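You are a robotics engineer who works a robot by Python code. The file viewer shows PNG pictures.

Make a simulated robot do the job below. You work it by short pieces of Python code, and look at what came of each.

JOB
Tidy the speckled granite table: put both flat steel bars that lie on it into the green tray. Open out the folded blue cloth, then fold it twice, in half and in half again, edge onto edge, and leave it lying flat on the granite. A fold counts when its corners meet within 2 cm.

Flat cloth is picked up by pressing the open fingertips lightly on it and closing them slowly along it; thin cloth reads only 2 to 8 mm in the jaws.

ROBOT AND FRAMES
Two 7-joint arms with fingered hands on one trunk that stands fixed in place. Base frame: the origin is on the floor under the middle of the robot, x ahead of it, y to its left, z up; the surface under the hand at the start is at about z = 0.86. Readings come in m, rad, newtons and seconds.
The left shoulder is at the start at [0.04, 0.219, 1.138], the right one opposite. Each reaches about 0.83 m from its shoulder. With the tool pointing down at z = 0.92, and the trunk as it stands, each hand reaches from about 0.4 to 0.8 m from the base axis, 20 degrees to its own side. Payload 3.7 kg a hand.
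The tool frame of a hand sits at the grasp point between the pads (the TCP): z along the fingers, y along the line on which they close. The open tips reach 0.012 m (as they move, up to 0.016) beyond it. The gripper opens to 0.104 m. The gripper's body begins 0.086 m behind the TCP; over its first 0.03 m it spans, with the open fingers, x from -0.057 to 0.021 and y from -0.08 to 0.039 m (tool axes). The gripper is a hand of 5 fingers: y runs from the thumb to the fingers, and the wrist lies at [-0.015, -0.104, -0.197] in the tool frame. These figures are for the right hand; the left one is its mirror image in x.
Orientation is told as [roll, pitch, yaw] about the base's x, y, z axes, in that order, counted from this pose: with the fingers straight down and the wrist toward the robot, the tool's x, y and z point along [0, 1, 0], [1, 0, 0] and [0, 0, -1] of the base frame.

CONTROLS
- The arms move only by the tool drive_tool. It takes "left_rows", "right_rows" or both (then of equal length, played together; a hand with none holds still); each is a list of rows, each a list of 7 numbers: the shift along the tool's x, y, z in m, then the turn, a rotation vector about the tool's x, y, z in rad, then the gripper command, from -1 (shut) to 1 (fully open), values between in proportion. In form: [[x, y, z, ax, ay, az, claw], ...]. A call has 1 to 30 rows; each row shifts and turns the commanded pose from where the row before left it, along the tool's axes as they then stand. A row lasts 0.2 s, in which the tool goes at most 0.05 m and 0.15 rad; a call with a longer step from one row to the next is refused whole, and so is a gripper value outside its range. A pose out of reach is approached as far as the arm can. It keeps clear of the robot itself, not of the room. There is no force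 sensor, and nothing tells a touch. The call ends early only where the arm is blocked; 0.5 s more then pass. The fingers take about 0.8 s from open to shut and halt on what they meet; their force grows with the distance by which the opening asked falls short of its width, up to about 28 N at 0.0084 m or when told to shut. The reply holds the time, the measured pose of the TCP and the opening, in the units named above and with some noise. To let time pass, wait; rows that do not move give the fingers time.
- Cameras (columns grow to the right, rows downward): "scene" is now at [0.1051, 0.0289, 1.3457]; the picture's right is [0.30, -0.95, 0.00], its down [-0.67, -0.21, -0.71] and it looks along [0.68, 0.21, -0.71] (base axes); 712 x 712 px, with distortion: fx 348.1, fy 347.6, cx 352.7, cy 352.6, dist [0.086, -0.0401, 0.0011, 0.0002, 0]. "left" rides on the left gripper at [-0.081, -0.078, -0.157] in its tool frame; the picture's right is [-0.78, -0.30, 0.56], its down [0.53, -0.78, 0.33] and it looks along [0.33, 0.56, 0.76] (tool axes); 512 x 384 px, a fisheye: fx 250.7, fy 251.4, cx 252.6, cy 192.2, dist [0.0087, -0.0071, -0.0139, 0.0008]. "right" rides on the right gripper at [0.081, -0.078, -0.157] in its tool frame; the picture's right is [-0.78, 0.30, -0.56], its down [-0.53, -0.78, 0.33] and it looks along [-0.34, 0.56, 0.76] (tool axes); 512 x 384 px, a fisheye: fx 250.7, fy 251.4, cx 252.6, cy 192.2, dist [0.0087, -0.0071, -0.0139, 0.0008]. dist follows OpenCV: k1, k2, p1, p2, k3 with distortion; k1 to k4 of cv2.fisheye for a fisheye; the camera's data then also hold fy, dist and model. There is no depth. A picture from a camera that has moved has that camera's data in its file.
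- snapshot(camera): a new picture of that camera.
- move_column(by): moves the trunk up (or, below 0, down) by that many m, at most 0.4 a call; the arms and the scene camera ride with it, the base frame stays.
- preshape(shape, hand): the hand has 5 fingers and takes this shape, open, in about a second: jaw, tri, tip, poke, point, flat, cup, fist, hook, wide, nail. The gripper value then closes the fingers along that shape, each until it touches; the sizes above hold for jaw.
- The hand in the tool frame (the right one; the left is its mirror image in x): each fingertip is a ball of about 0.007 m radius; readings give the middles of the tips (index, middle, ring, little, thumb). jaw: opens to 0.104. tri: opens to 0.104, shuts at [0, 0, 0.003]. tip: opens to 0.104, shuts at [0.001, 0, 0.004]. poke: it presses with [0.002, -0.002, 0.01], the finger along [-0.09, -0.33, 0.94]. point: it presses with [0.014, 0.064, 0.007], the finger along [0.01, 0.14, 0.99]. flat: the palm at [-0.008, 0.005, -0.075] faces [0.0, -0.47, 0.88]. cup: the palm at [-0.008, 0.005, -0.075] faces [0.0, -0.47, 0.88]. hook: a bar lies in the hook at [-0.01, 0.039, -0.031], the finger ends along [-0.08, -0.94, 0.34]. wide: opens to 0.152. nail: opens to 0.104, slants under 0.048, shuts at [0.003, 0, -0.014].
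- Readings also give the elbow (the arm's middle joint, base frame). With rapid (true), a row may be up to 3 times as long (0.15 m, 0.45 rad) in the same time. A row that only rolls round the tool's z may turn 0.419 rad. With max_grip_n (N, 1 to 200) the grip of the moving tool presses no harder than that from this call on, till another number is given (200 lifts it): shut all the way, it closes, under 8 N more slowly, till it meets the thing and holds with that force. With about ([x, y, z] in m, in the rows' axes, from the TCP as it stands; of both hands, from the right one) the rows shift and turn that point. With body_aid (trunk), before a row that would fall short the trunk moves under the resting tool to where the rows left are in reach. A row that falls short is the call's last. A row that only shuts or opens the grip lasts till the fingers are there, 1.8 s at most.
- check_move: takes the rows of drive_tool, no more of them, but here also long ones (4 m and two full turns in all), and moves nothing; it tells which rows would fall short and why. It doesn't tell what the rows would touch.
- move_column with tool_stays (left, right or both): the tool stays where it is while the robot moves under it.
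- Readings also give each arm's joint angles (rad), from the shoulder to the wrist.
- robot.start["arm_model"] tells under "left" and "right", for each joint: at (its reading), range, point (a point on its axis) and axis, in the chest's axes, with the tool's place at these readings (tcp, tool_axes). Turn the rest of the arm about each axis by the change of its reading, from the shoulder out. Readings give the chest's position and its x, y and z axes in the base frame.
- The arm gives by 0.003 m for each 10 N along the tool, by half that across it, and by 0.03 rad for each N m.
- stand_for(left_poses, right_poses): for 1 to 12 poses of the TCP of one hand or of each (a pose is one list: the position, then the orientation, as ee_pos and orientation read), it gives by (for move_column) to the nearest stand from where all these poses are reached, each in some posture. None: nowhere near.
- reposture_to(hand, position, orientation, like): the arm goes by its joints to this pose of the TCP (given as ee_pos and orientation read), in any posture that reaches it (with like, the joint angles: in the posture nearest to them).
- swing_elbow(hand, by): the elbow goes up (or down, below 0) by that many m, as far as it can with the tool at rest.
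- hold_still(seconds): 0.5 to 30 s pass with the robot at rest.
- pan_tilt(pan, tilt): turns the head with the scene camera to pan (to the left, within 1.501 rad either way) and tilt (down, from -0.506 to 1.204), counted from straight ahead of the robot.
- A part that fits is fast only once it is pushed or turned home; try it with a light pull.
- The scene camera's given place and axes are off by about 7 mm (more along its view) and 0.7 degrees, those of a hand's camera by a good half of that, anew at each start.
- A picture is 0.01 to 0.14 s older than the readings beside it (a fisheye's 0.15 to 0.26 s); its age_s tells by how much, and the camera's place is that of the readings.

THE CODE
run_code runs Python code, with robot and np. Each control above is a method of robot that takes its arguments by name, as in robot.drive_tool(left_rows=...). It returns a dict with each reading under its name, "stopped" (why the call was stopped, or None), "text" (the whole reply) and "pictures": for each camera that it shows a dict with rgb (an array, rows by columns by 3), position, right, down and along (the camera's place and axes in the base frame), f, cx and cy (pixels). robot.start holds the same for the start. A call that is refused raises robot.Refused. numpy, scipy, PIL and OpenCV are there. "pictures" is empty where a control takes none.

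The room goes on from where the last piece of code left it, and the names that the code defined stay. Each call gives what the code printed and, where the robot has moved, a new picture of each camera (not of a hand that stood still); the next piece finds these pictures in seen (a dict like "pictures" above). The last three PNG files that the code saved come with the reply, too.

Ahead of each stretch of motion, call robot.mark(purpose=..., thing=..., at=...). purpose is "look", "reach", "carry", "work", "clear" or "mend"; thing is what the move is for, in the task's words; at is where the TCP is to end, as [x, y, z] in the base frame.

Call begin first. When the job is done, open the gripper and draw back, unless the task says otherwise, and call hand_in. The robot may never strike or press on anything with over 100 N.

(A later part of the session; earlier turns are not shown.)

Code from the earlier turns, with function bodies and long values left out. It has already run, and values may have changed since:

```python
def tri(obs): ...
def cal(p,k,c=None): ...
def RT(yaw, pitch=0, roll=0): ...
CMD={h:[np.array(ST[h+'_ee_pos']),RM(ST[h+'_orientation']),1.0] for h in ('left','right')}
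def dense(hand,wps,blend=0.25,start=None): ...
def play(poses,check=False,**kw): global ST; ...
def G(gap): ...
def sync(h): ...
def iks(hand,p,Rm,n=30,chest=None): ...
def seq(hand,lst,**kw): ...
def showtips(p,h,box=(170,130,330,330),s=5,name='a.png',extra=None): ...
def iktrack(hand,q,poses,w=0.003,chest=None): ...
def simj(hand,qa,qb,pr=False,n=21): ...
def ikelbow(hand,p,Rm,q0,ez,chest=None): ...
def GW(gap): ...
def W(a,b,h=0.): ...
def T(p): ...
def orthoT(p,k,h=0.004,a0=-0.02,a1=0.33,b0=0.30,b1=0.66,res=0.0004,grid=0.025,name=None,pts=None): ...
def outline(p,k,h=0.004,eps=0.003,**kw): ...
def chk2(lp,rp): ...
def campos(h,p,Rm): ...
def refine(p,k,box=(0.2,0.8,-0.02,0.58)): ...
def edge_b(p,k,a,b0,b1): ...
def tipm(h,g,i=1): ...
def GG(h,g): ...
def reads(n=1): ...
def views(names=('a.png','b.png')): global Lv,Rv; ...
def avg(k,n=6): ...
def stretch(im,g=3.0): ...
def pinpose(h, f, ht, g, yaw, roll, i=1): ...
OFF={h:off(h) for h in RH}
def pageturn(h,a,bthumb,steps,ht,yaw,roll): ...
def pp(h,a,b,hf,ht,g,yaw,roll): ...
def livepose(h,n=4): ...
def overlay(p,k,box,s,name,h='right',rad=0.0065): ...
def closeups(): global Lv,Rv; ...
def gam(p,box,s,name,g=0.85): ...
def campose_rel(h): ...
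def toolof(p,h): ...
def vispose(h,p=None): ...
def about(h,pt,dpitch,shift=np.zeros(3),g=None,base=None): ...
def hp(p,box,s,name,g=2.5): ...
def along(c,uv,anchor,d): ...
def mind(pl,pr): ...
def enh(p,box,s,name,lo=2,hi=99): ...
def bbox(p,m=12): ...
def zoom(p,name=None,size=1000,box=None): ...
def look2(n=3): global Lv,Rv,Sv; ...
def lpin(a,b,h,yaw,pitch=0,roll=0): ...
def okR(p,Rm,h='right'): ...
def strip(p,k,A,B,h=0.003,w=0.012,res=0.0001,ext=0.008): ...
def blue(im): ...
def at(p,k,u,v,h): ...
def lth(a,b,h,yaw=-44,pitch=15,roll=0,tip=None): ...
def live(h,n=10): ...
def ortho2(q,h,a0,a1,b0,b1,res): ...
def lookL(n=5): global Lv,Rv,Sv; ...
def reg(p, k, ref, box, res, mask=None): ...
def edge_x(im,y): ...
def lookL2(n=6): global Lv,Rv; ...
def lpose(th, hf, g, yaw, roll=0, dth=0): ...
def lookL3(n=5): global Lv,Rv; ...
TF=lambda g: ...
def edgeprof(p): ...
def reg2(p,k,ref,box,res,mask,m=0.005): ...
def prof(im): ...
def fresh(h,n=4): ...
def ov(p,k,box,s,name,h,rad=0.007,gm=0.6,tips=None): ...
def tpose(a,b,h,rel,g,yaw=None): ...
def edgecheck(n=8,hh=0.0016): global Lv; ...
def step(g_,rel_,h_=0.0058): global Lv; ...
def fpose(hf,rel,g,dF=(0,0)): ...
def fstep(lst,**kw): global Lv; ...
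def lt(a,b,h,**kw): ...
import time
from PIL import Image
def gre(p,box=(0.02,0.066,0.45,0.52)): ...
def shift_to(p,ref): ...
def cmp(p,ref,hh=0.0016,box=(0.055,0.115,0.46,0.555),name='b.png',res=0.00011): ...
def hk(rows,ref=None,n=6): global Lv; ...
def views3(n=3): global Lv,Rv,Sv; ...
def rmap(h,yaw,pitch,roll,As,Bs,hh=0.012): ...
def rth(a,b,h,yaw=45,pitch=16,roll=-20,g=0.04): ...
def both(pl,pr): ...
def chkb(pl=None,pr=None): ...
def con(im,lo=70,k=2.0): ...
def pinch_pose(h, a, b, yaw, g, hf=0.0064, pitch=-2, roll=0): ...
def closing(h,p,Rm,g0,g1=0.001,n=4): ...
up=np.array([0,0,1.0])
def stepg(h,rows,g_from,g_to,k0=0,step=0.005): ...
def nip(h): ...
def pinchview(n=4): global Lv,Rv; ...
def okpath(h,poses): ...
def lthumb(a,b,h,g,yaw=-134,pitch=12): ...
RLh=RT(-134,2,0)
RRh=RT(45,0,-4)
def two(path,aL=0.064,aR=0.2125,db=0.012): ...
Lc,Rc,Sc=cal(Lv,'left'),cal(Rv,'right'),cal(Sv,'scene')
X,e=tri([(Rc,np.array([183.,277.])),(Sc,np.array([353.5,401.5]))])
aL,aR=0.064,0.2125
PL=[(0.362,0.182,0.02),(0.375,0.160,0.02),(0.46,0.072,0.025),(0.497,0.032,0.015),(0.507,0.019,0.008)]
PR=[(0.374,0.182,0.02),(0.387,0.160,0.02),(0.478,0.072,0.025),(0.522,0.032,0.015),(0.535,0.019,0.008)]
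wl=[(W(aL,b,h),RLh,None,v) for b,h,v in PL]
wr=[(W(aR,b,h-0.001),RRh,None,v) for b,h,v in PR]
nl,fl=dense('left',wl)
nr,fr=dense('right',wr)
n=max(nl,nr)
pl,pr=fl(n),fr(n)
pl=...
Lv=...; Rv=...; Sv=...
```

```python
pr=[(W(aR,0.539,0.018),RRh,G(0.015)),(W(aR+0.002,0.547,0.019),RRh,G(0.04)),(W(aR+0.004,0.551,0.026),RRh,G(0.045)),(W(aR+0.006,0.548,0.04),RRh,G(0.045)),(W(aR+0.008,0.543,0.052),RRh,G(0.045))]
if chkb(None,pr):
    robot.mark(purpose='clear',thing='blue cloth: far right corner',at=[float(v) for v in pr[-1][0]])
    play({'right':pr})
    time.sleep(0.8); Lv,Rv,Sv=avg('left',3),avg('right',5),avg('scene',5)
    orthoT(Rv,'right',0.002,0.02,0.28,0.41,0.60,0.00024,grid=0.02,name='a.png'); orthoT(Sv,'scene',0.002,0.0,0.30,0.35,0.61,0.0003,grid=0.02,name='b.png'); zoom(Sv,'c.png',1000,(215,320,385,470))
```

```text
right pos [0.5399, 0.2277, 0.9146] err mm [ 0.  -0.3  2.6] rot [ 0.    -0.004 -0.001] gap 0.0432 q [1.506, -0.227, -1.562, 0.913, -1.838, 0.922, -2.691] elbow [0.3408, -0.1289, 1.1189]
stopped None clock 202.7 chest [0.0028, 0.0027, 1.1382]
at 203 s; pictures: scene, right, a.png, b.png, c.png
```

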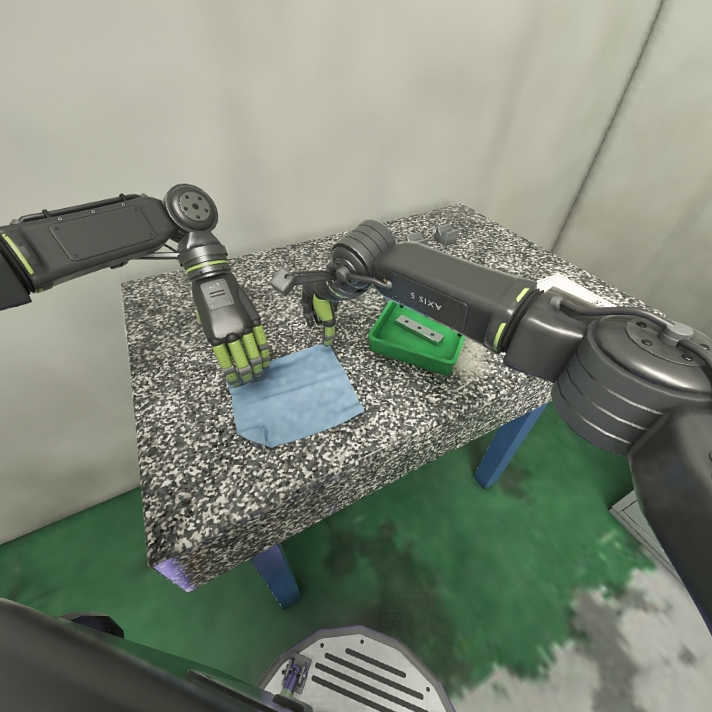

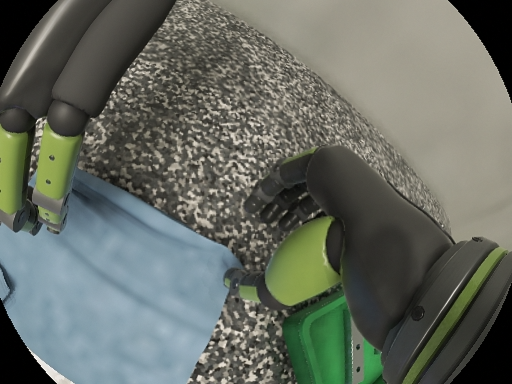

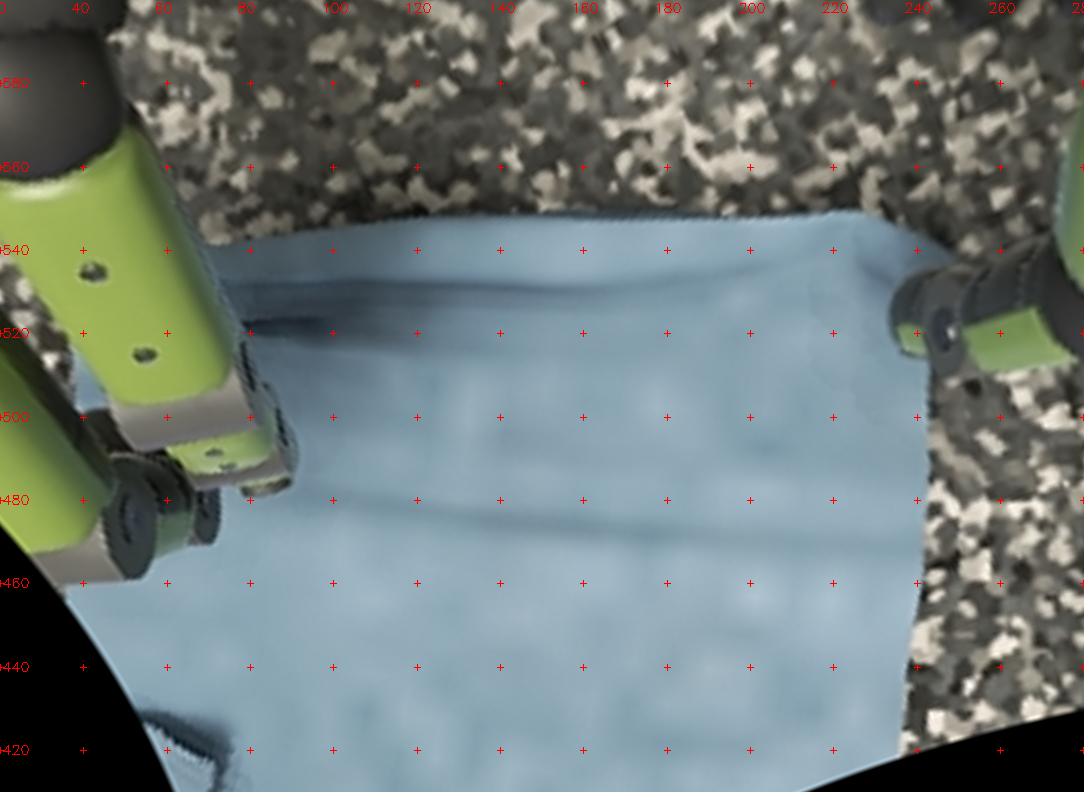

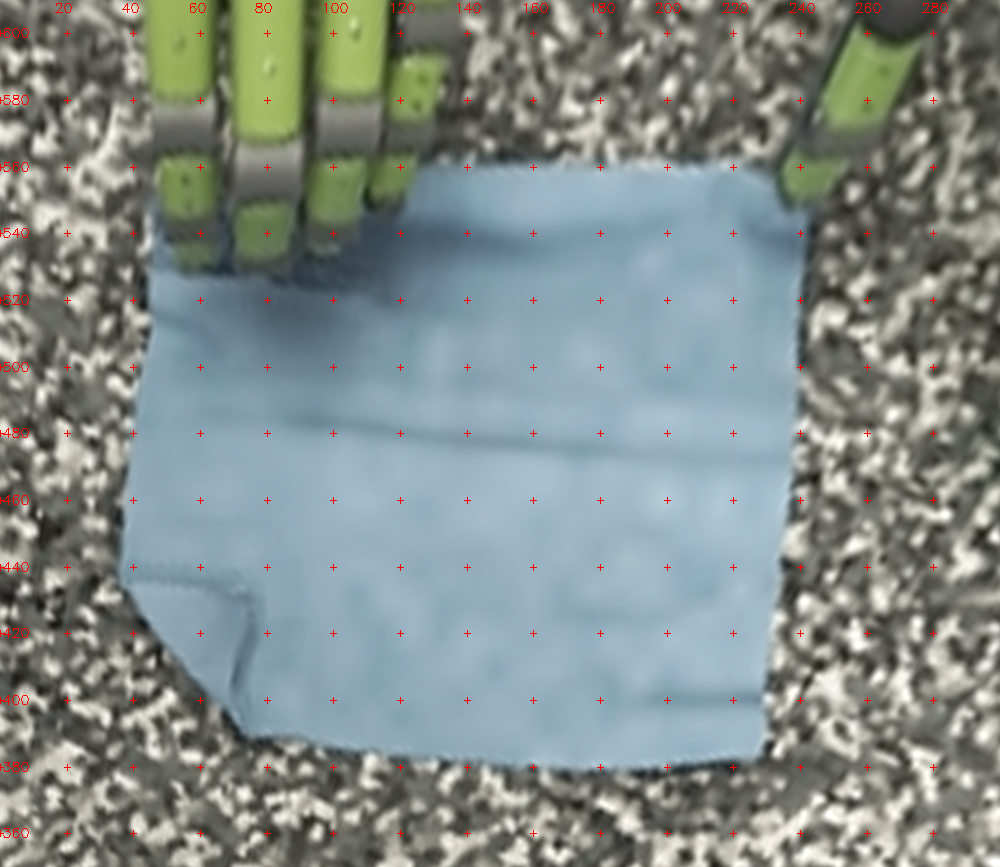

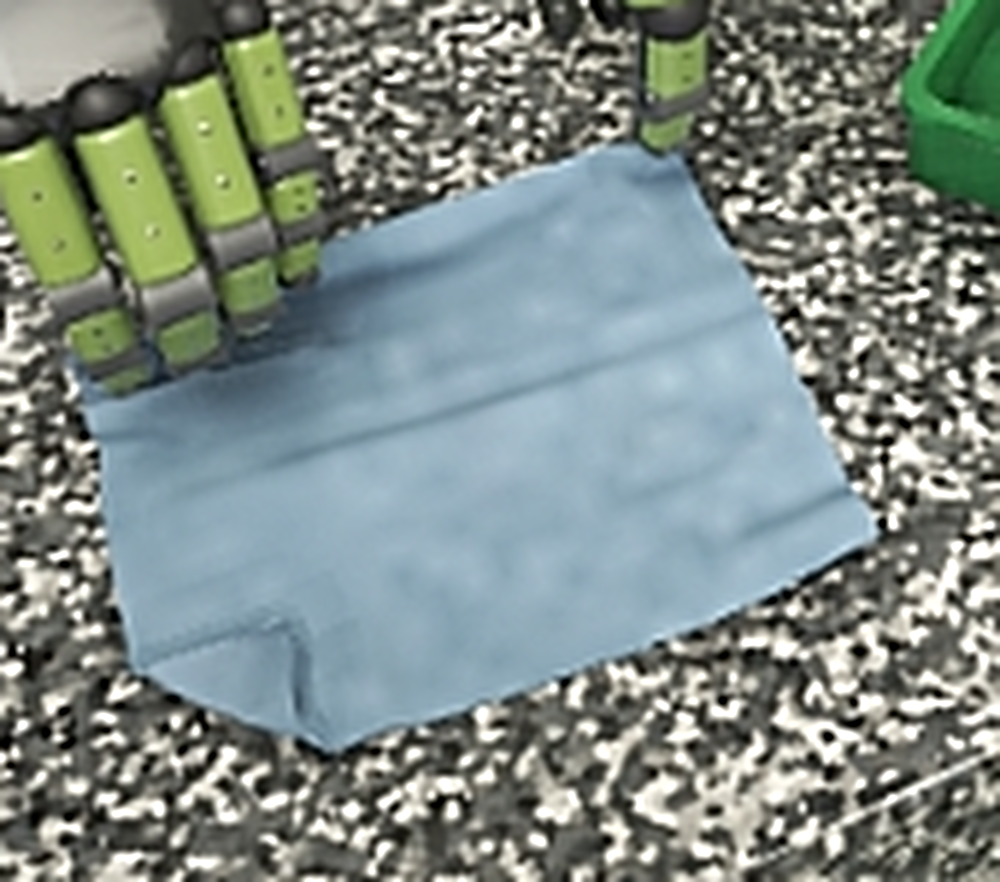

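```python
Lv=avg('left',8); Rv=avg('right',8)
Image.fromarray(con(zoom(Lv,None,1100,(150,225,310,335)),20,1.6)).save('a.png')
Image.fromarray(con(zoom(Rv,None,1100,(150,205,260,295)),60,2.0)).save('b.png')
orthoT(Lv,'left',0.002,0.02,0.28,0.49,0.60,0.00024,grid=0.02,name='c.png')
print([np.round(T(cal(p,k)['position']),3) for p,k in ((Lv,'left'),(Rv,'right'),(Sv,'scene'))])
```

```text
[array([-0.026,  0.602,  0.218]), array([0.154, 0.468, 0.213]), array([0.058, 0.098, 0.474])]
at 203 s; pictures: a.png, b.png, c.png
```

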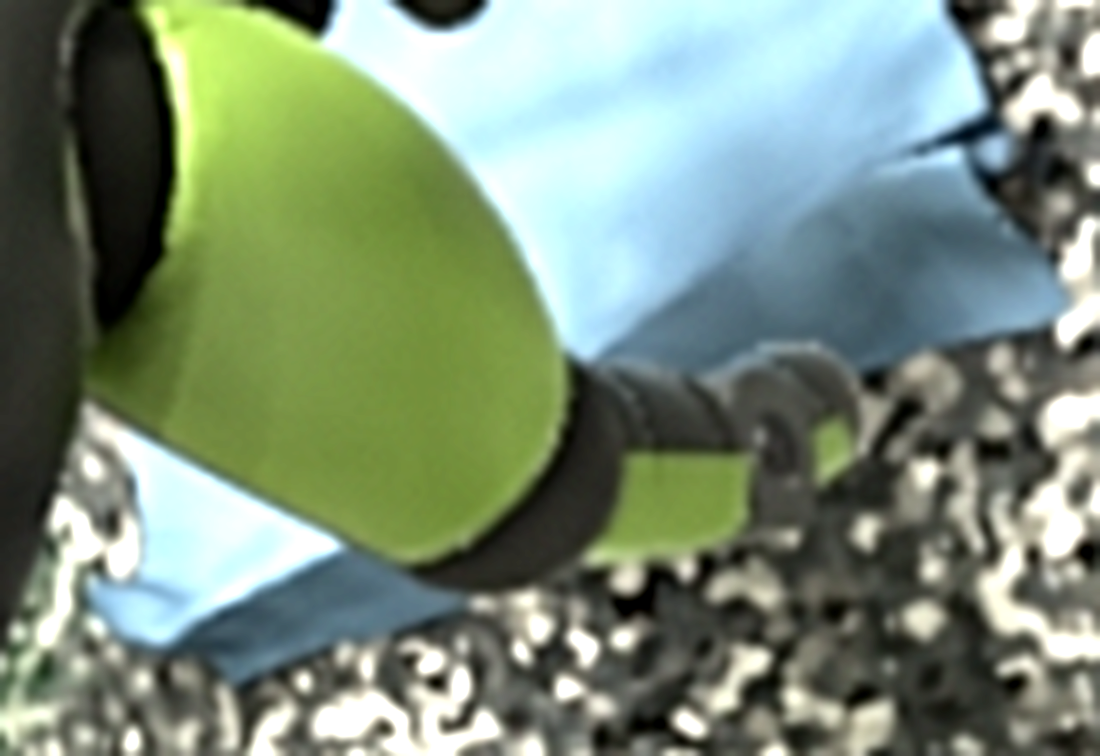

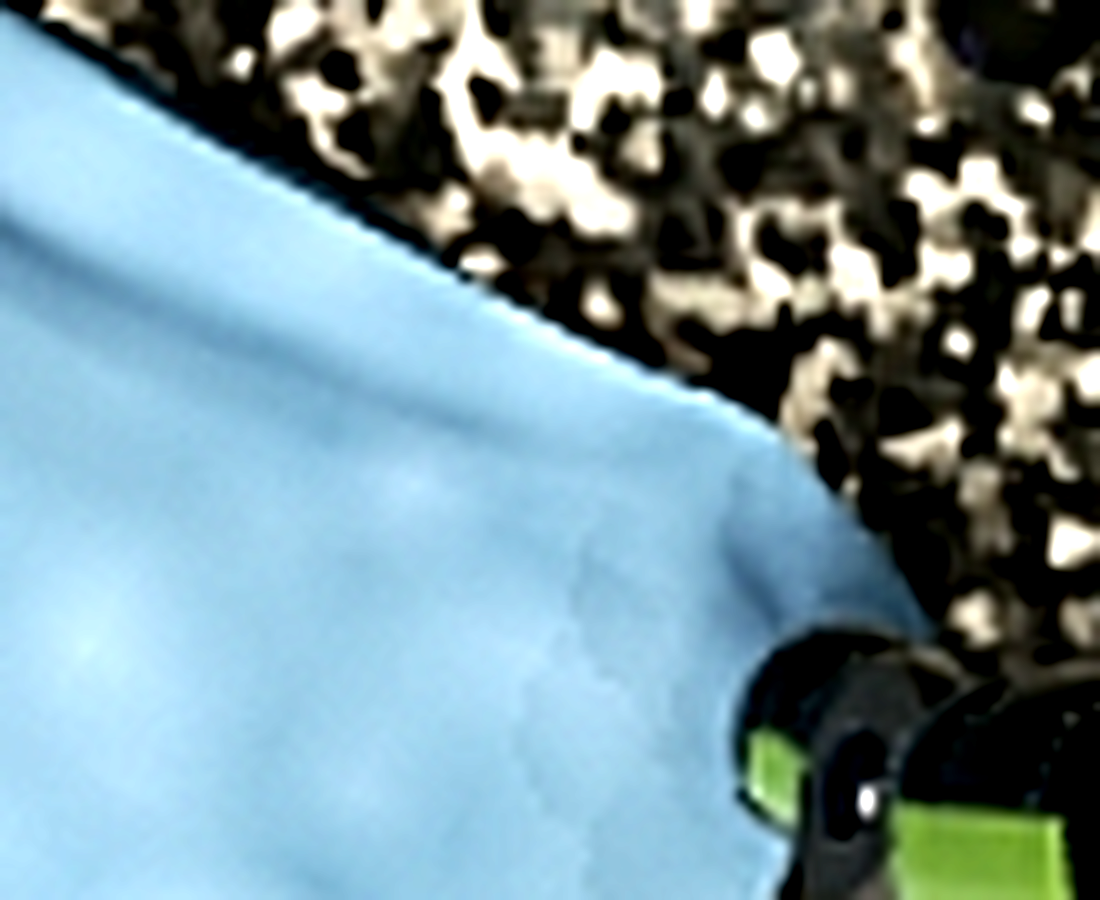

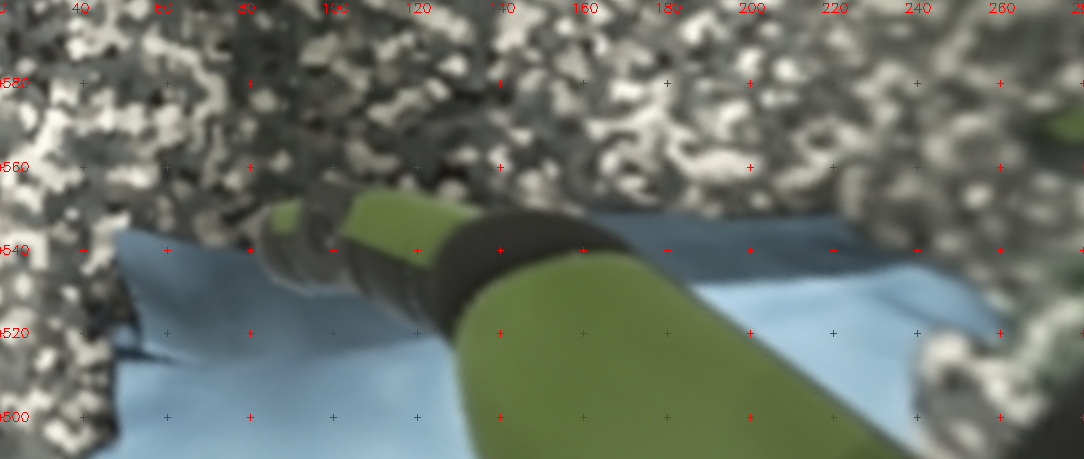

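```python
from scipy.optimize import brentq
def span(h,a,bt,bf,ht,hf,yaw,roll=0):
    # thumb tip at (a,bt,ht); index/middle line at bf, height hf (closing line along b)
    g=abs(bt-bf)-0.0147; tt=tipm(h,g,4); tf=(tipm(h,g,0)+tipm(h,g,1))/2
    pt=brentq(lambda p:(RT(yaw,p,roll)@(tt-tf))[2]-(ht-hf),-60,60); Rm=RT(yaw,pt,roll)
    return (W(a,bt,ht)-Rm@tt-OFF[h],Rm,GG(h,g))
HT,HF=0.0072,0.005
pr=[span('right',0.208,0.503,0.554,0.036,0.038,45),span('right',0.206,0.503,0.551,0.022,0.024,45),span('right',0.206,0.497,0.545,0.014,0.0145,45),span('right',0.206,0.491,0.539,0.009,0.0075,45),span('right',0.206,0.490,0.538,HT,HF,45)]
pl=[span('left',0.063,0.543,0.485,0.04,0.042,-134),span('left',0.063,0.538,0.488,0.024,0.024,-134),span('left',0.063,0.533,0.483,0.015,0.014,-134),span('left',0.063,0.529,0.479,0.0095,0.0075,-134),span('left',0.063,0.528,0.478,HT,HF,-134)]
print(mind(pl,pr))
if chkb(pl,pr):
    robot.mark(purpose='work',thing='blue cloth: smooth its far edge flat',at=[float(v) for v in pl[-1][0]])
    play({'left':pl,'right':pr},max_grip_n=25)
    mL,s,Lv=fresh('left',3); mR,s,Rv=live('right',3); print(np.round(mL[[0,1,4]],1),np.round(mR[[0,1,4]],1))
    orthoT(Rv,'right',0.002,0.10,0.28,0.46,0.59,0.00018,grid=0.01,name='a.png',pts=mR[[0,1,4]]/1000)
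    orthoT(Lv,'left',0.002,0.02,0.14,0.46,0.59,0.00018,grid=0.01,name='b.png',pts=mL[[0,1,4]]/1000)
```

```text
0.09121538683033292
left pos [0.399, 0.31, 0.8731] err mm [-0.5  0.5  4.5] rot [ 0.001  0.005 -0.004] gap 0.0355 q [1.531, 1.051, -1.726, 1.527, 2.155, -1.585, -1.916] elbow [0.2155, 0.4851, 1.1271]
right pos [0.5091, 0.2178, 0.8716] err mm [0.1 0.4 4.2] rot [ 0.009 -0.002 -0.001] gap 0.0332 q [1.438, -0.183, -1.618, 1.098, -2.033, 0.948, -2.508] elbow [0.342, -0.1441, 1.0976]
stopped None clock 204.2 chest [0.0017, 0.0029, 1.138]
[[ 58.1 479.5   8.4]
 [ 74.8 478.3   8.3]
 [ 63.  528.    8.7]] [[199.3 539.2   6.6]
 [215.  537.2   8.6]
 [204.5 490.1   9. ]]
at 204 s; pictures: scene, right, left, a.png, b.png
```

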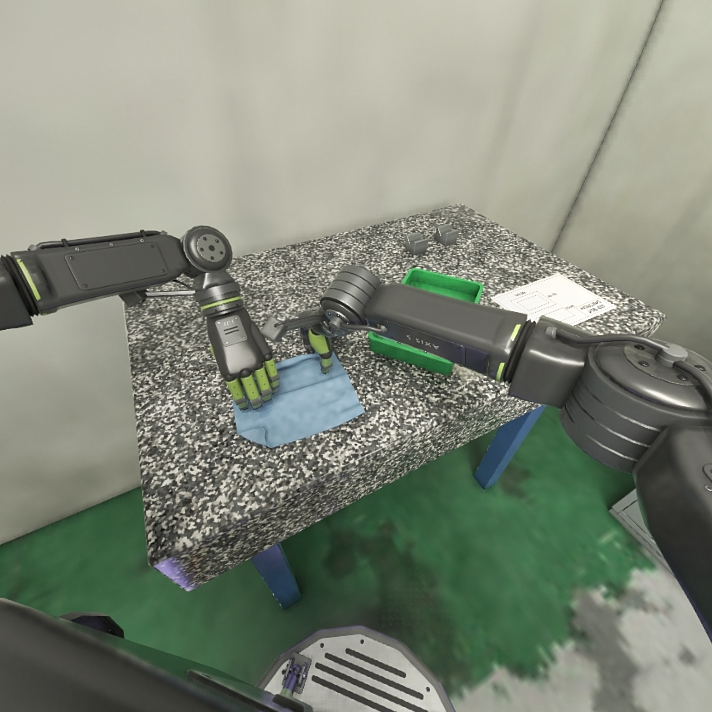

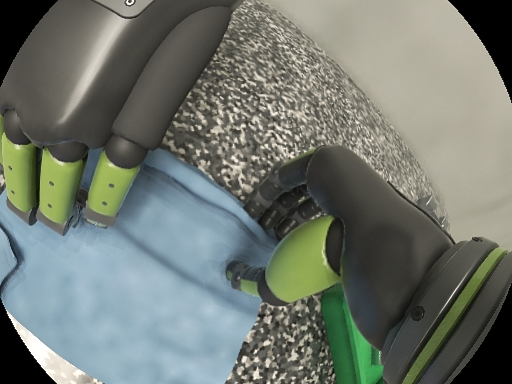

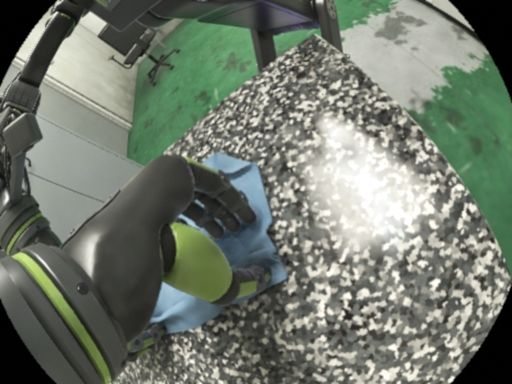

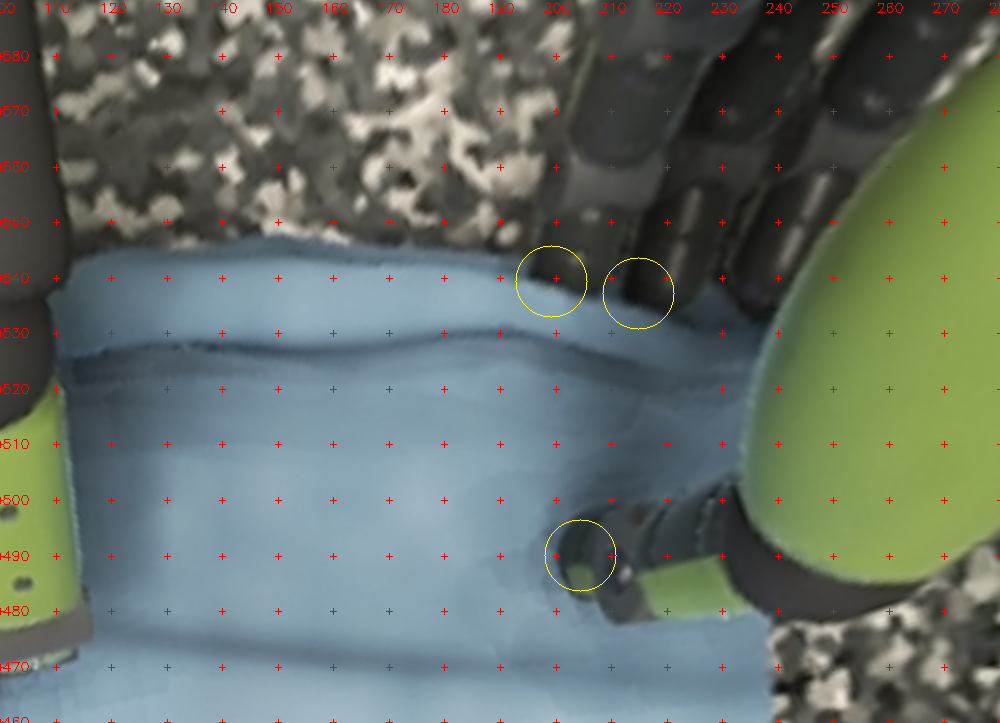

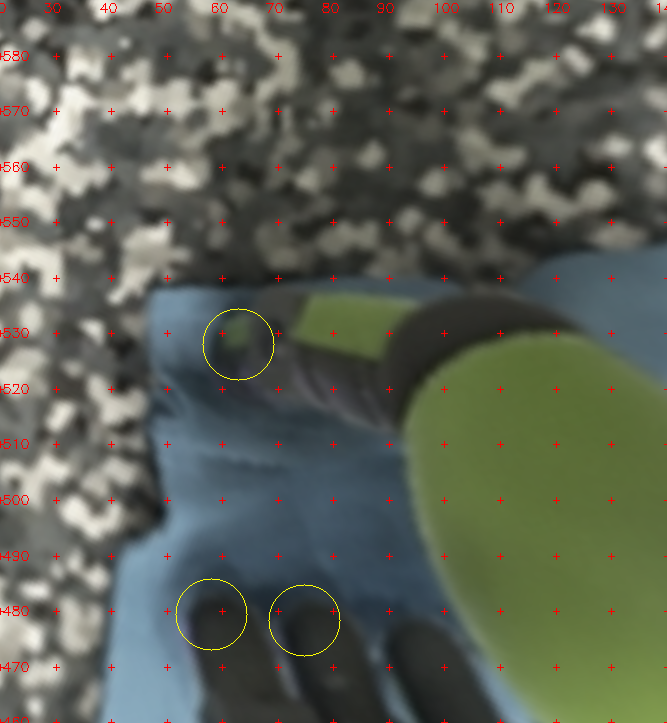

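```python
n=8
pl=[span('left',0.063,0.528+0.052*(i+1)/n,0.478,HT,HF,-134) for i in range(n)]
pr=[span('right',0.206,0.490,0.538+0.032*(i+1)/n,HT,HF,45) for i in range(n)]
if chkb(pl,pr):
    robot.mark(purpose='work',thing='blue cloth: smooth its far edge flat',at=[float(v) for v in pl[-1][0]])
    play({'left':pl,'right':pr})
    mL,s,Lv=fresh('left',3); mR,s,Rv=live('right',3); print(np.round(mL[[0,1,4]],1),np.round(mR[[0,1,4]],1))
    orthoT(Rv,'right',0.002,0.10,0.28,0.46,0.60,0.00018,grid=0.01,name='a.png',pts=mR[[0,1,4]]/1000)
    orthoT(Lv,'left',0.002,0.02,0.14,0.46,0.61,0.00018,grid=0.01,name='b.png',pts=mL[[0,1,4]]/1000)
    Sv=avg('scene',3); zoom(Sv,'c.png',1000,(215,320,385,470))
```

```text
left pos [0.417, 0.328, 0.8719] err mm [-1.2  0.4  3.3] rot [-0.003  0.004 -0.   ] gap 0.0878 q [1.518, 1.014, -1.71, 1.393, 2.162, -1.644, -1.995] elbow [0.2241, 0.4786, 1.1267]
right pos [0.5202, 0.2293, 0.8725] err mm [-0.1  0.6  5.1] rot [ 0.009 -0.008  0.002] gap 0.0615 q [1.433, -0.236, -1.609, 0.993, -2.012, 0.923, -2.566] elbow [0.3403, -0.1265, 1.0967]
stopped None clock 206.6 chest [0.002, 0.0027, 1.1379]
[[ 58.1 477.2   7.1]
 [ 75.9 471.5   7.9]
 [ 63.3 579.1   8.8]] [[199.4 568.3   9.3]
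 [216.1 572.5   9. ]
 [205.3 495.   10.4]]
at 207 s; pictures: scene, right, left, a.png, b.png, c.png
```

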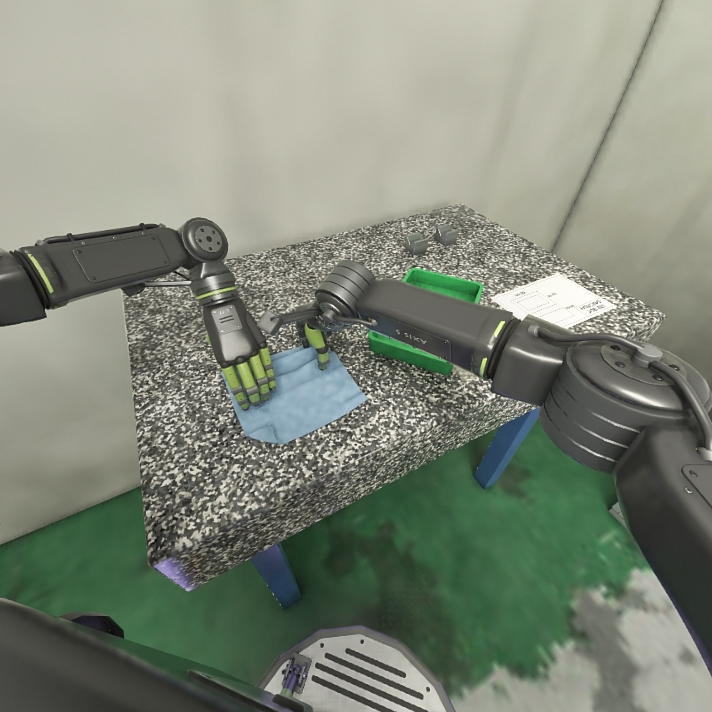

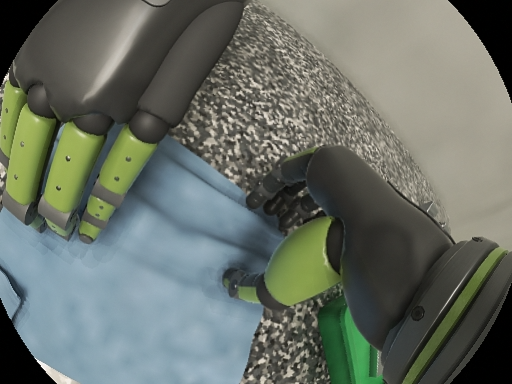

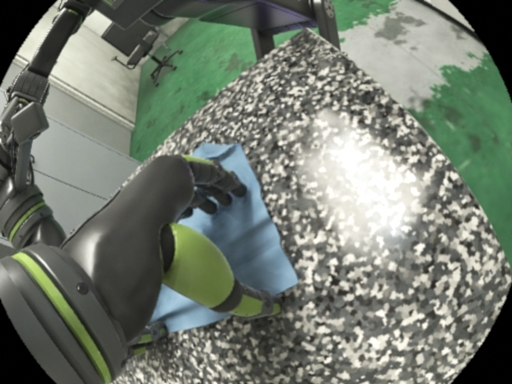

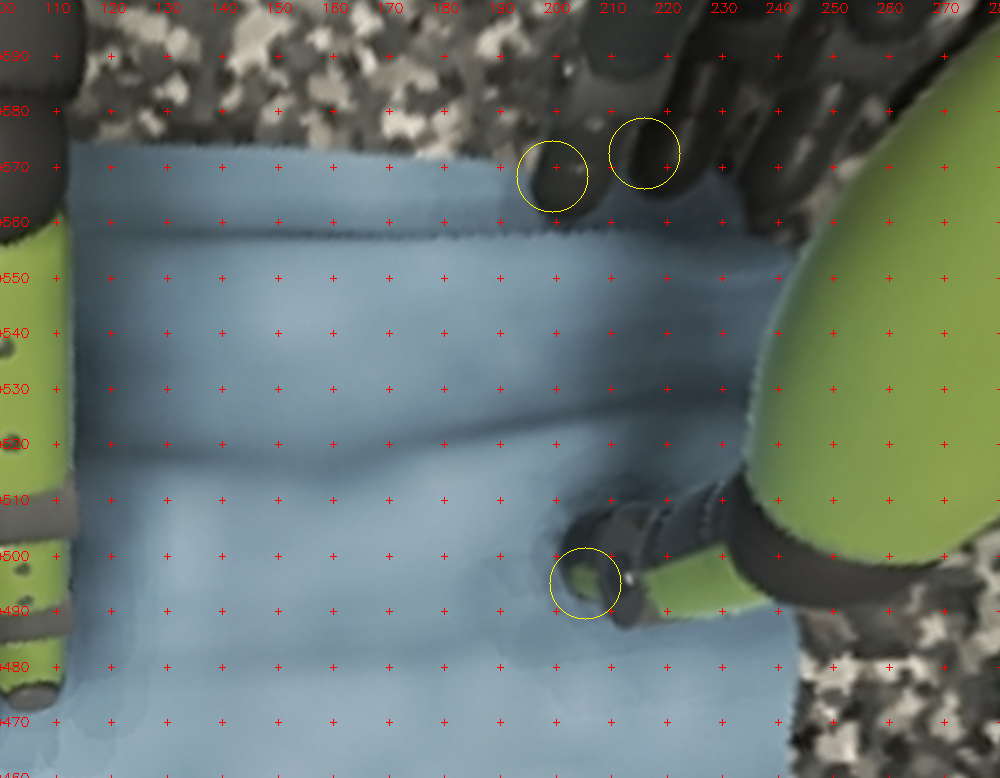

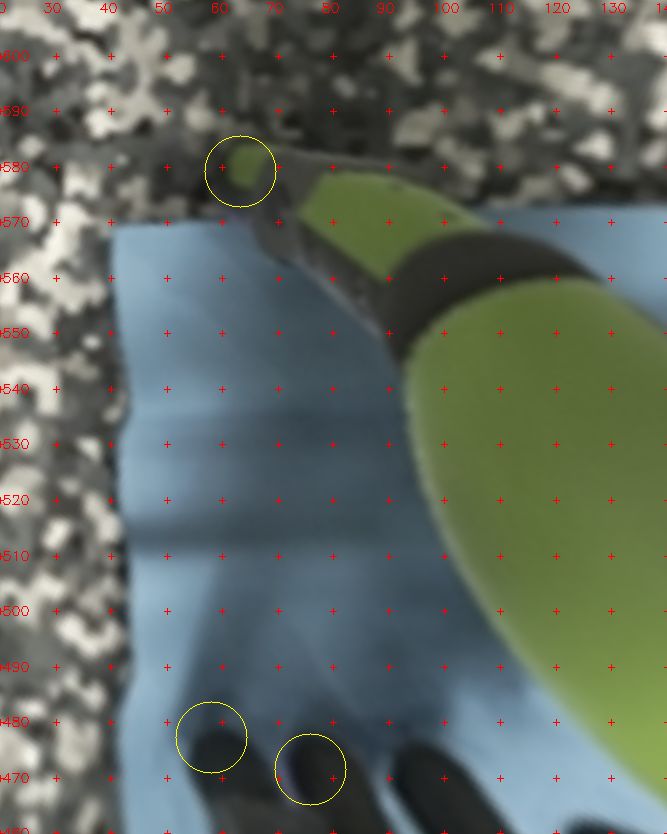

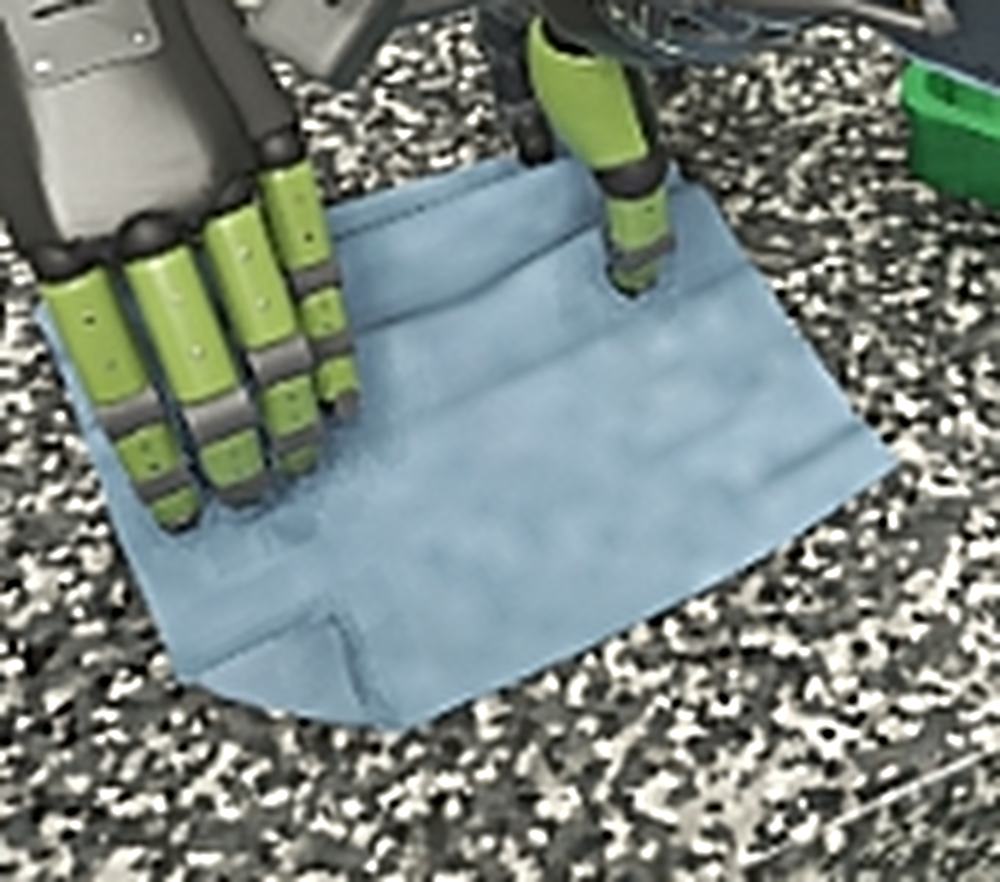

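```python
p,Rm,g=CMD['left']
for yaw,pt in ((-150,10),(-165,10),(-180,10),(-165,0),(-180,-5),(-150,0)):
    print(yaw,pt,[okpath('left',[(p+0.03*up,Rm),(W(a,b,0.02),RT(yaw,pt,0))])[0] for a,b in ((0.075,0.42),(0.02,0.37))])
for yaw,pt in ((-45,0),(-30,0),(-20,0),(-30,-15)):
    print(yaw,pt,[okpath('left',[(p+0.03*up,Rm),(W(0.06,0.47,0.05),RT(-85,0,0)),(W(a,b,0.02),RT(yaw,pt,0))])[0] for a,b in ((0.085,0.43),(0.02,0.39))])
orthoT(Sv,'scene',0.002,0.0,0.30,0.35,0.61,0.0003,grid=0.02,name='b.png');
```

```text
-150 10 [True, True]
-165 10 [True, True]
-180 10 [False, True]
-165 0 [True, True]
-180 -5 [True, True]
-150 0 [True, True]
-45 0 [True, True]
-30 0 [True, False]
-20 0 [True, False]
-30 -15 [True, True]
at 207 s; pictures: scene, b.png
```

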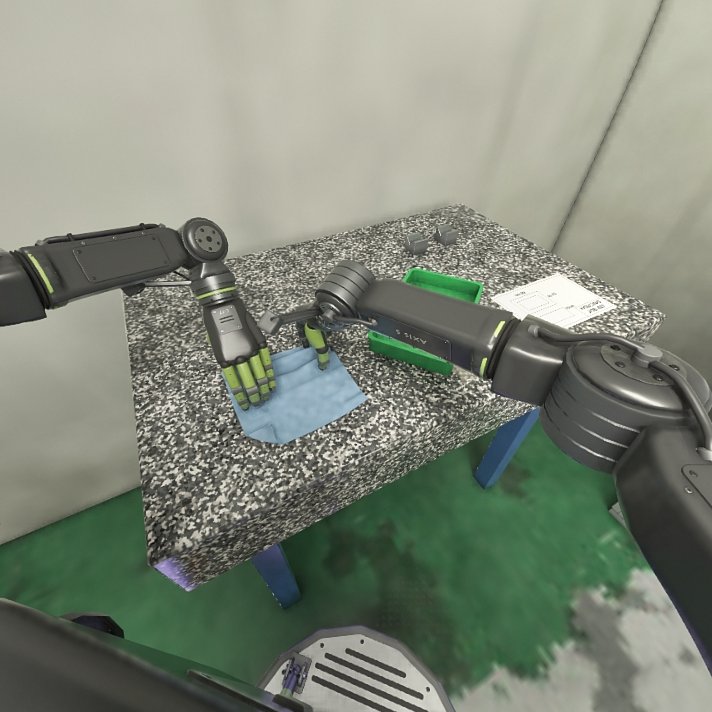

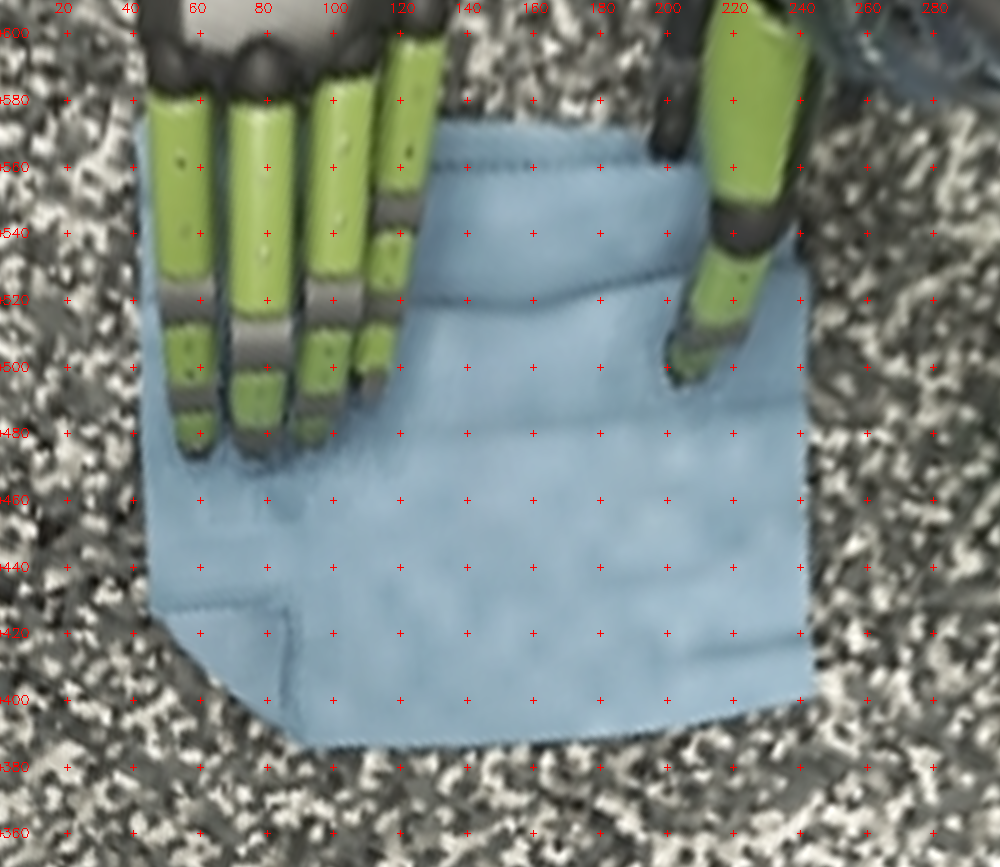

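```python
def thumbpose(h,a,b,ht,g,yaw,pitch,roll=0):
    Rm=RT(yaw,pitch,roll); return (W(a,b,ht)-Rm@tipm(h,g,4)-OFF[h],Rm,GG(h,g))
p,Rm,g=CMD['left']; tl=thumbpose('left',0.095,0.455,0.04,0.0873,-150,10)
wl=[(p+0.022*up,None,None,0.012),(W(0.07,0.47,0.055),RT(-140,5,0),None,0.03),(tl[0],tl[1],None,0.025)]
p,Rm,g=CMD['right']
wr=[(p+0.022*up,None,None,0.012),(W(0.262,0.545,0.075),RT(45,5,-14),None,0.03)]
nl,fl=dense('left',wl); nr,fr=dense('right',wr); pl,pr=both(fl(nl+1),fr(nr)); print(len(pl),mind(pl,pr))
if chkb(pl,pr):
    robot.mark(purpose='reach',thing='blue cloth: the dog-ear at its near left corner',at=[float(v) for v in pl[-1][0]])
    play({'left':pl,'right':pr})
    time.sleep(0.6); Lv,Rv,Sv=avg('left',6),avg('right',6),avg('scene',5)
    orthoT(Rv,'right',0.002,0.02,0.28,0.37,0.60,0.00025,grid=0.02,name='a.png'); orthoT(Lv,'left',0.002,0.02,0.16,0.36,0.50,0.00016,grid=0.01,name='b.png'); zoom(Sv,'c.png',1000,(215,320,385,470))
```

```text
9 0.09757892669216732
left pos [0.3461, 0.2294, 0.9115] err mm [1.3 1.  0.8] rot [ 0.004  0.002 -0.005] gap 0.0859 q [1.543, 0.944, -1.682, 1.686, 2.314, -1.7, -1.874] elbow [0.2436, 0.4626, 1.1318]
right pos [0.5698, 0.201, 0.9377] err mm [-0.8  0.9  2.7] rot [0.003 0.002 0.001] gap 0.0637 q [1.503, -0.096, -1.515, 0.915, -1.604, 0.808, -2.869] elbow [0.3531, -0.1672, 1.117]
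stopped None clock 209.4 chest [0.0023, 0.0014, 1.137]
at 209 s; pictures: scene, right, left, a.png, b.png, c.png
```

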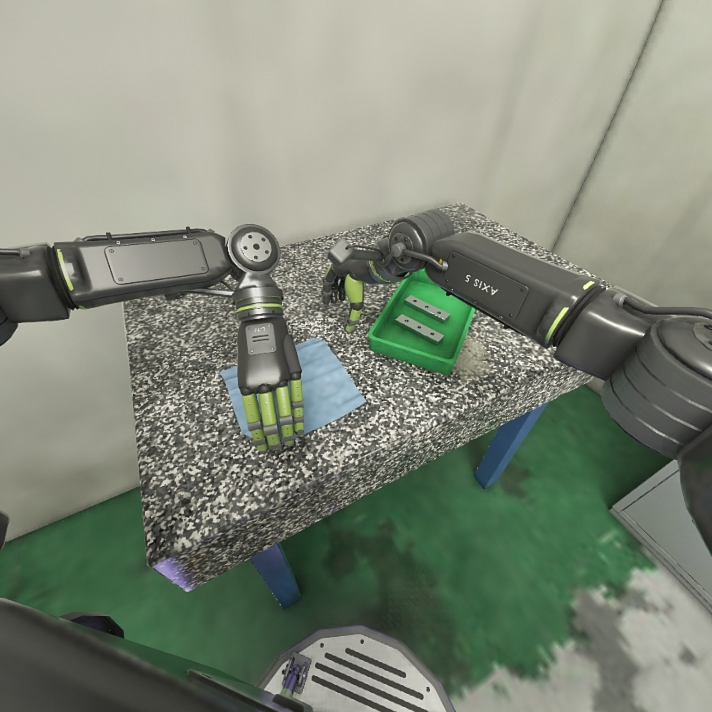

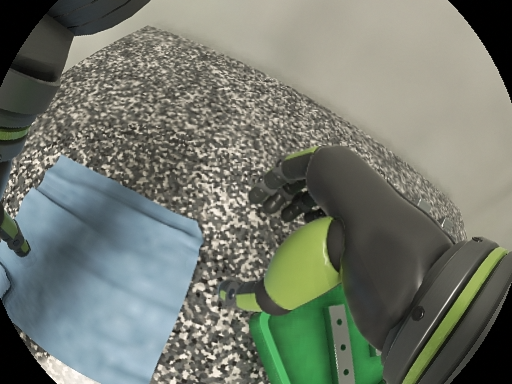

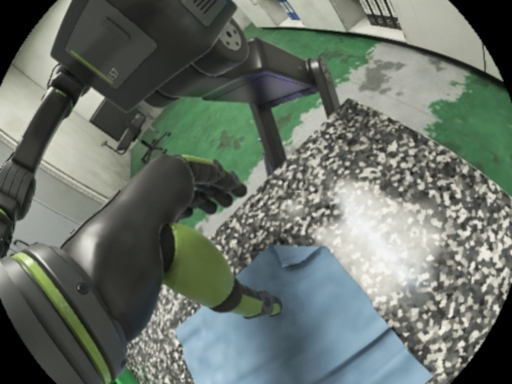

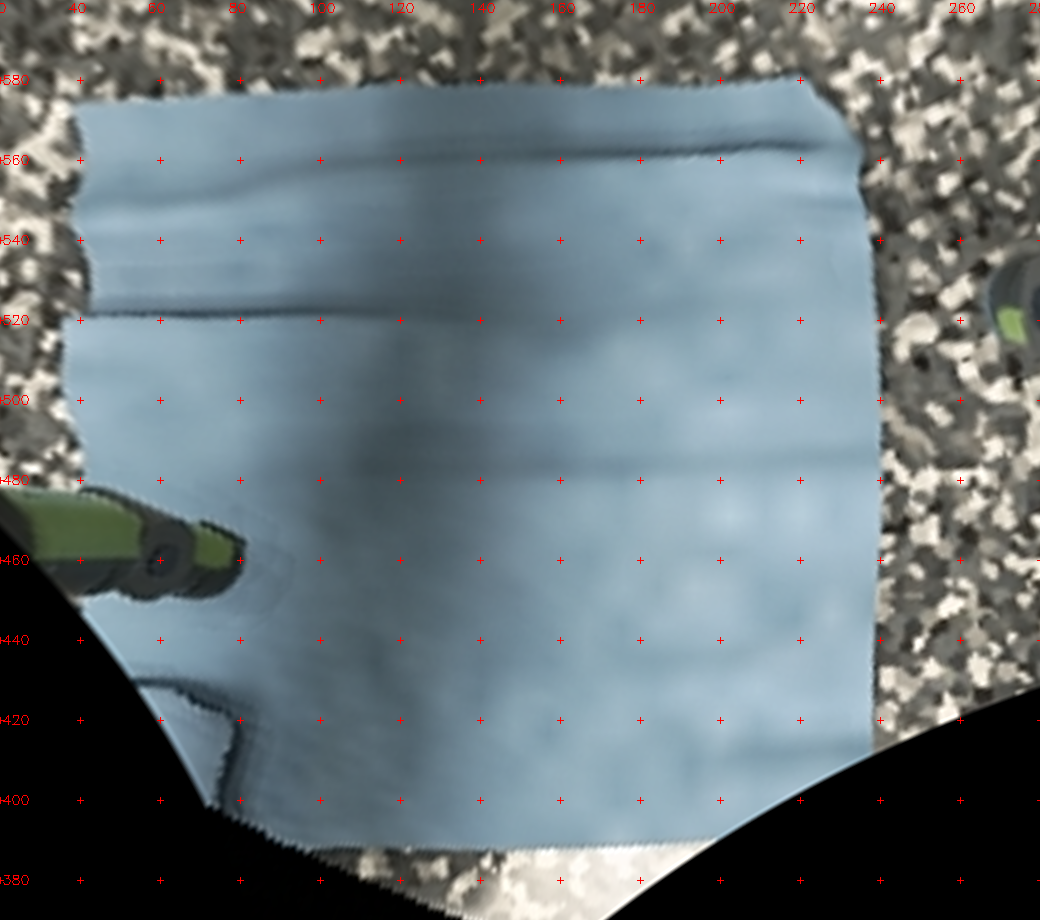

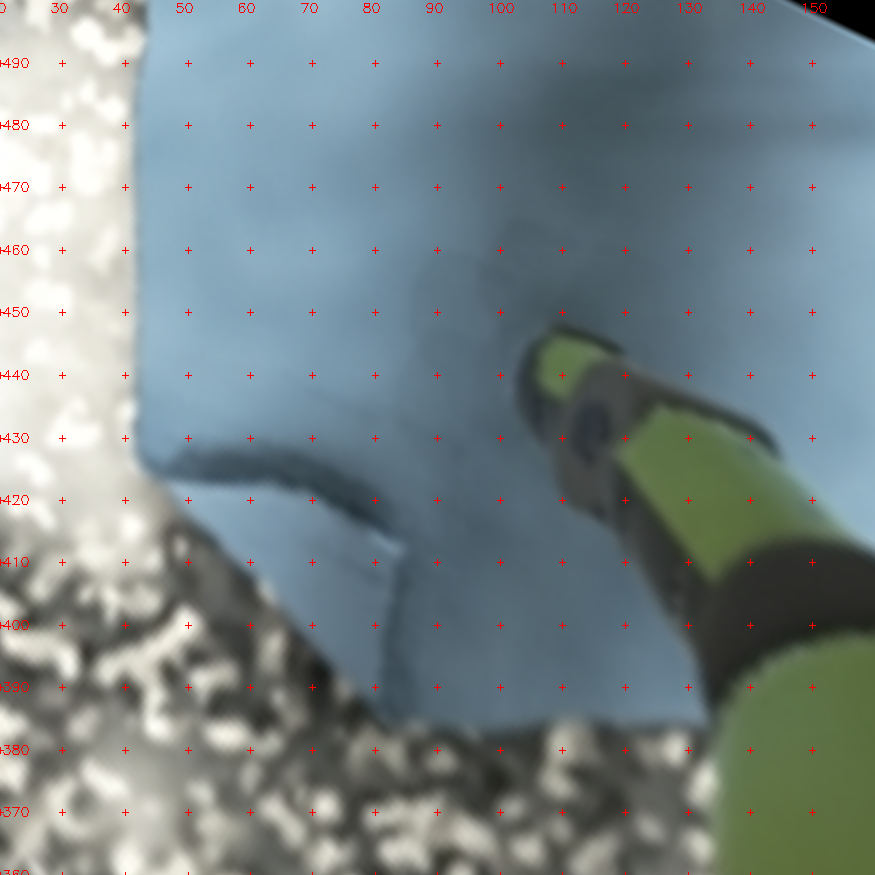

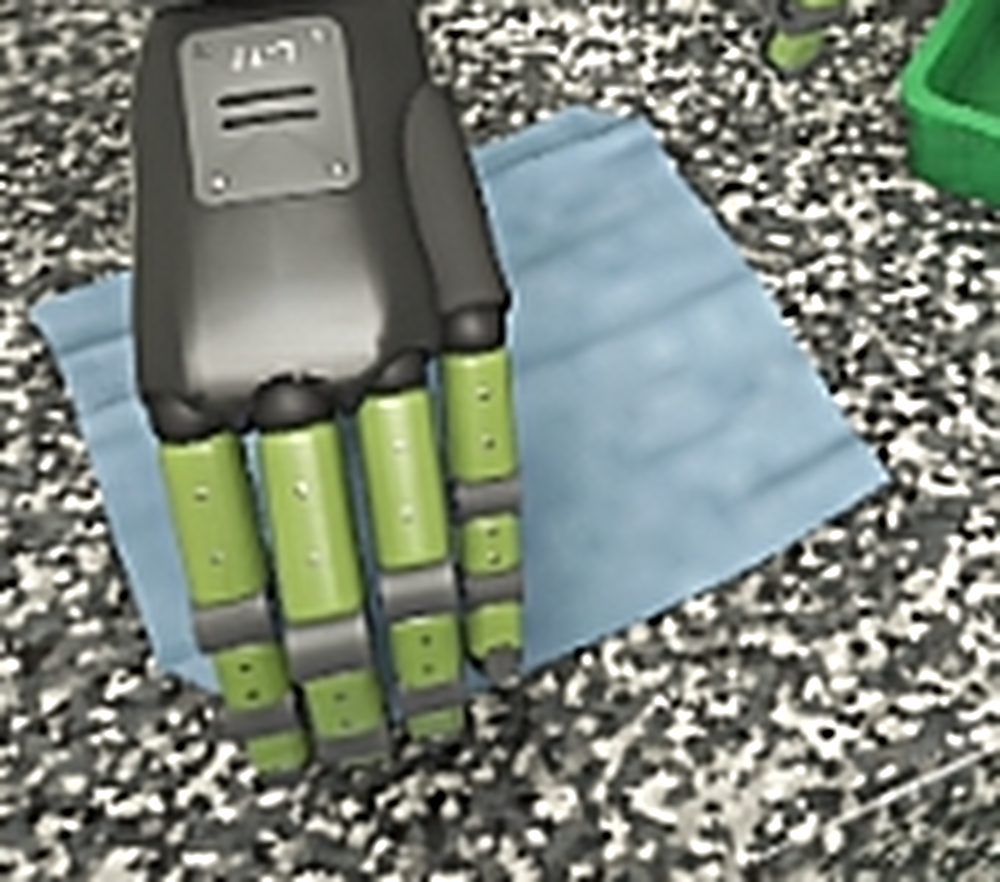

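```python
Hm=np.array([0.0625,0.405]); din=np.array([0.715,0.70])
def st(r,ht): q=Hm+r*din; return thumbpose('left',q[0],q[1],ht,0.0873,-150,10)
rows=[st(0.048,0.025),st(0.044,0.014),st(0.040,0.0102),st(0.034,0.0098),st(0.029,0.0105),st(0.023,0.014),st(0.016,0.0172),st(0.008,0.0172),st(0.000,0.0138),st(-0.008,0.0108),st(-0.016,0.0100)]
print(mind(rows,[CMD['right']]*len(rows)))
if chkb(rows):
    robot.mark(purpose='work',thing='blue cloth: turn the dog-ear out flat',at=[float(v) for v in rows[-1][0]])
    play({'left':rows})
    mL,s,Lv=fresh('left',4); print(np.round(mL[[0,1,4]],1))
    orthoT(Lv,'left',0.002,0.0,0.14,0.34,0.48,0.00016,grid=0.01,name='b.png',pts=mL[[4]]/1000); zoom(Lv,'a.png',900)
```

```text
0.11224782995854117
left pos [0.2712, 0.2187, 0.8814] err mm [0.8 2.5 0.7] rot [ 0.002  0.001 -0.003] gap 0.0859 q [1.508, 1.077, -1.737, 1.991, 2.258, -1.531, -1.789] elbow [0.2095, 0.4875, 1.1168]
stopped None clock 212.0 chest [0.0027, 0.0018, 1.1303]
[[ 18.3 300.1  24.2]
 [ 35.8 294.9  24.7]
 [ 51.  395.4   8.1]]
at 212 s; pictures: scene, left, b.png, a.png
```

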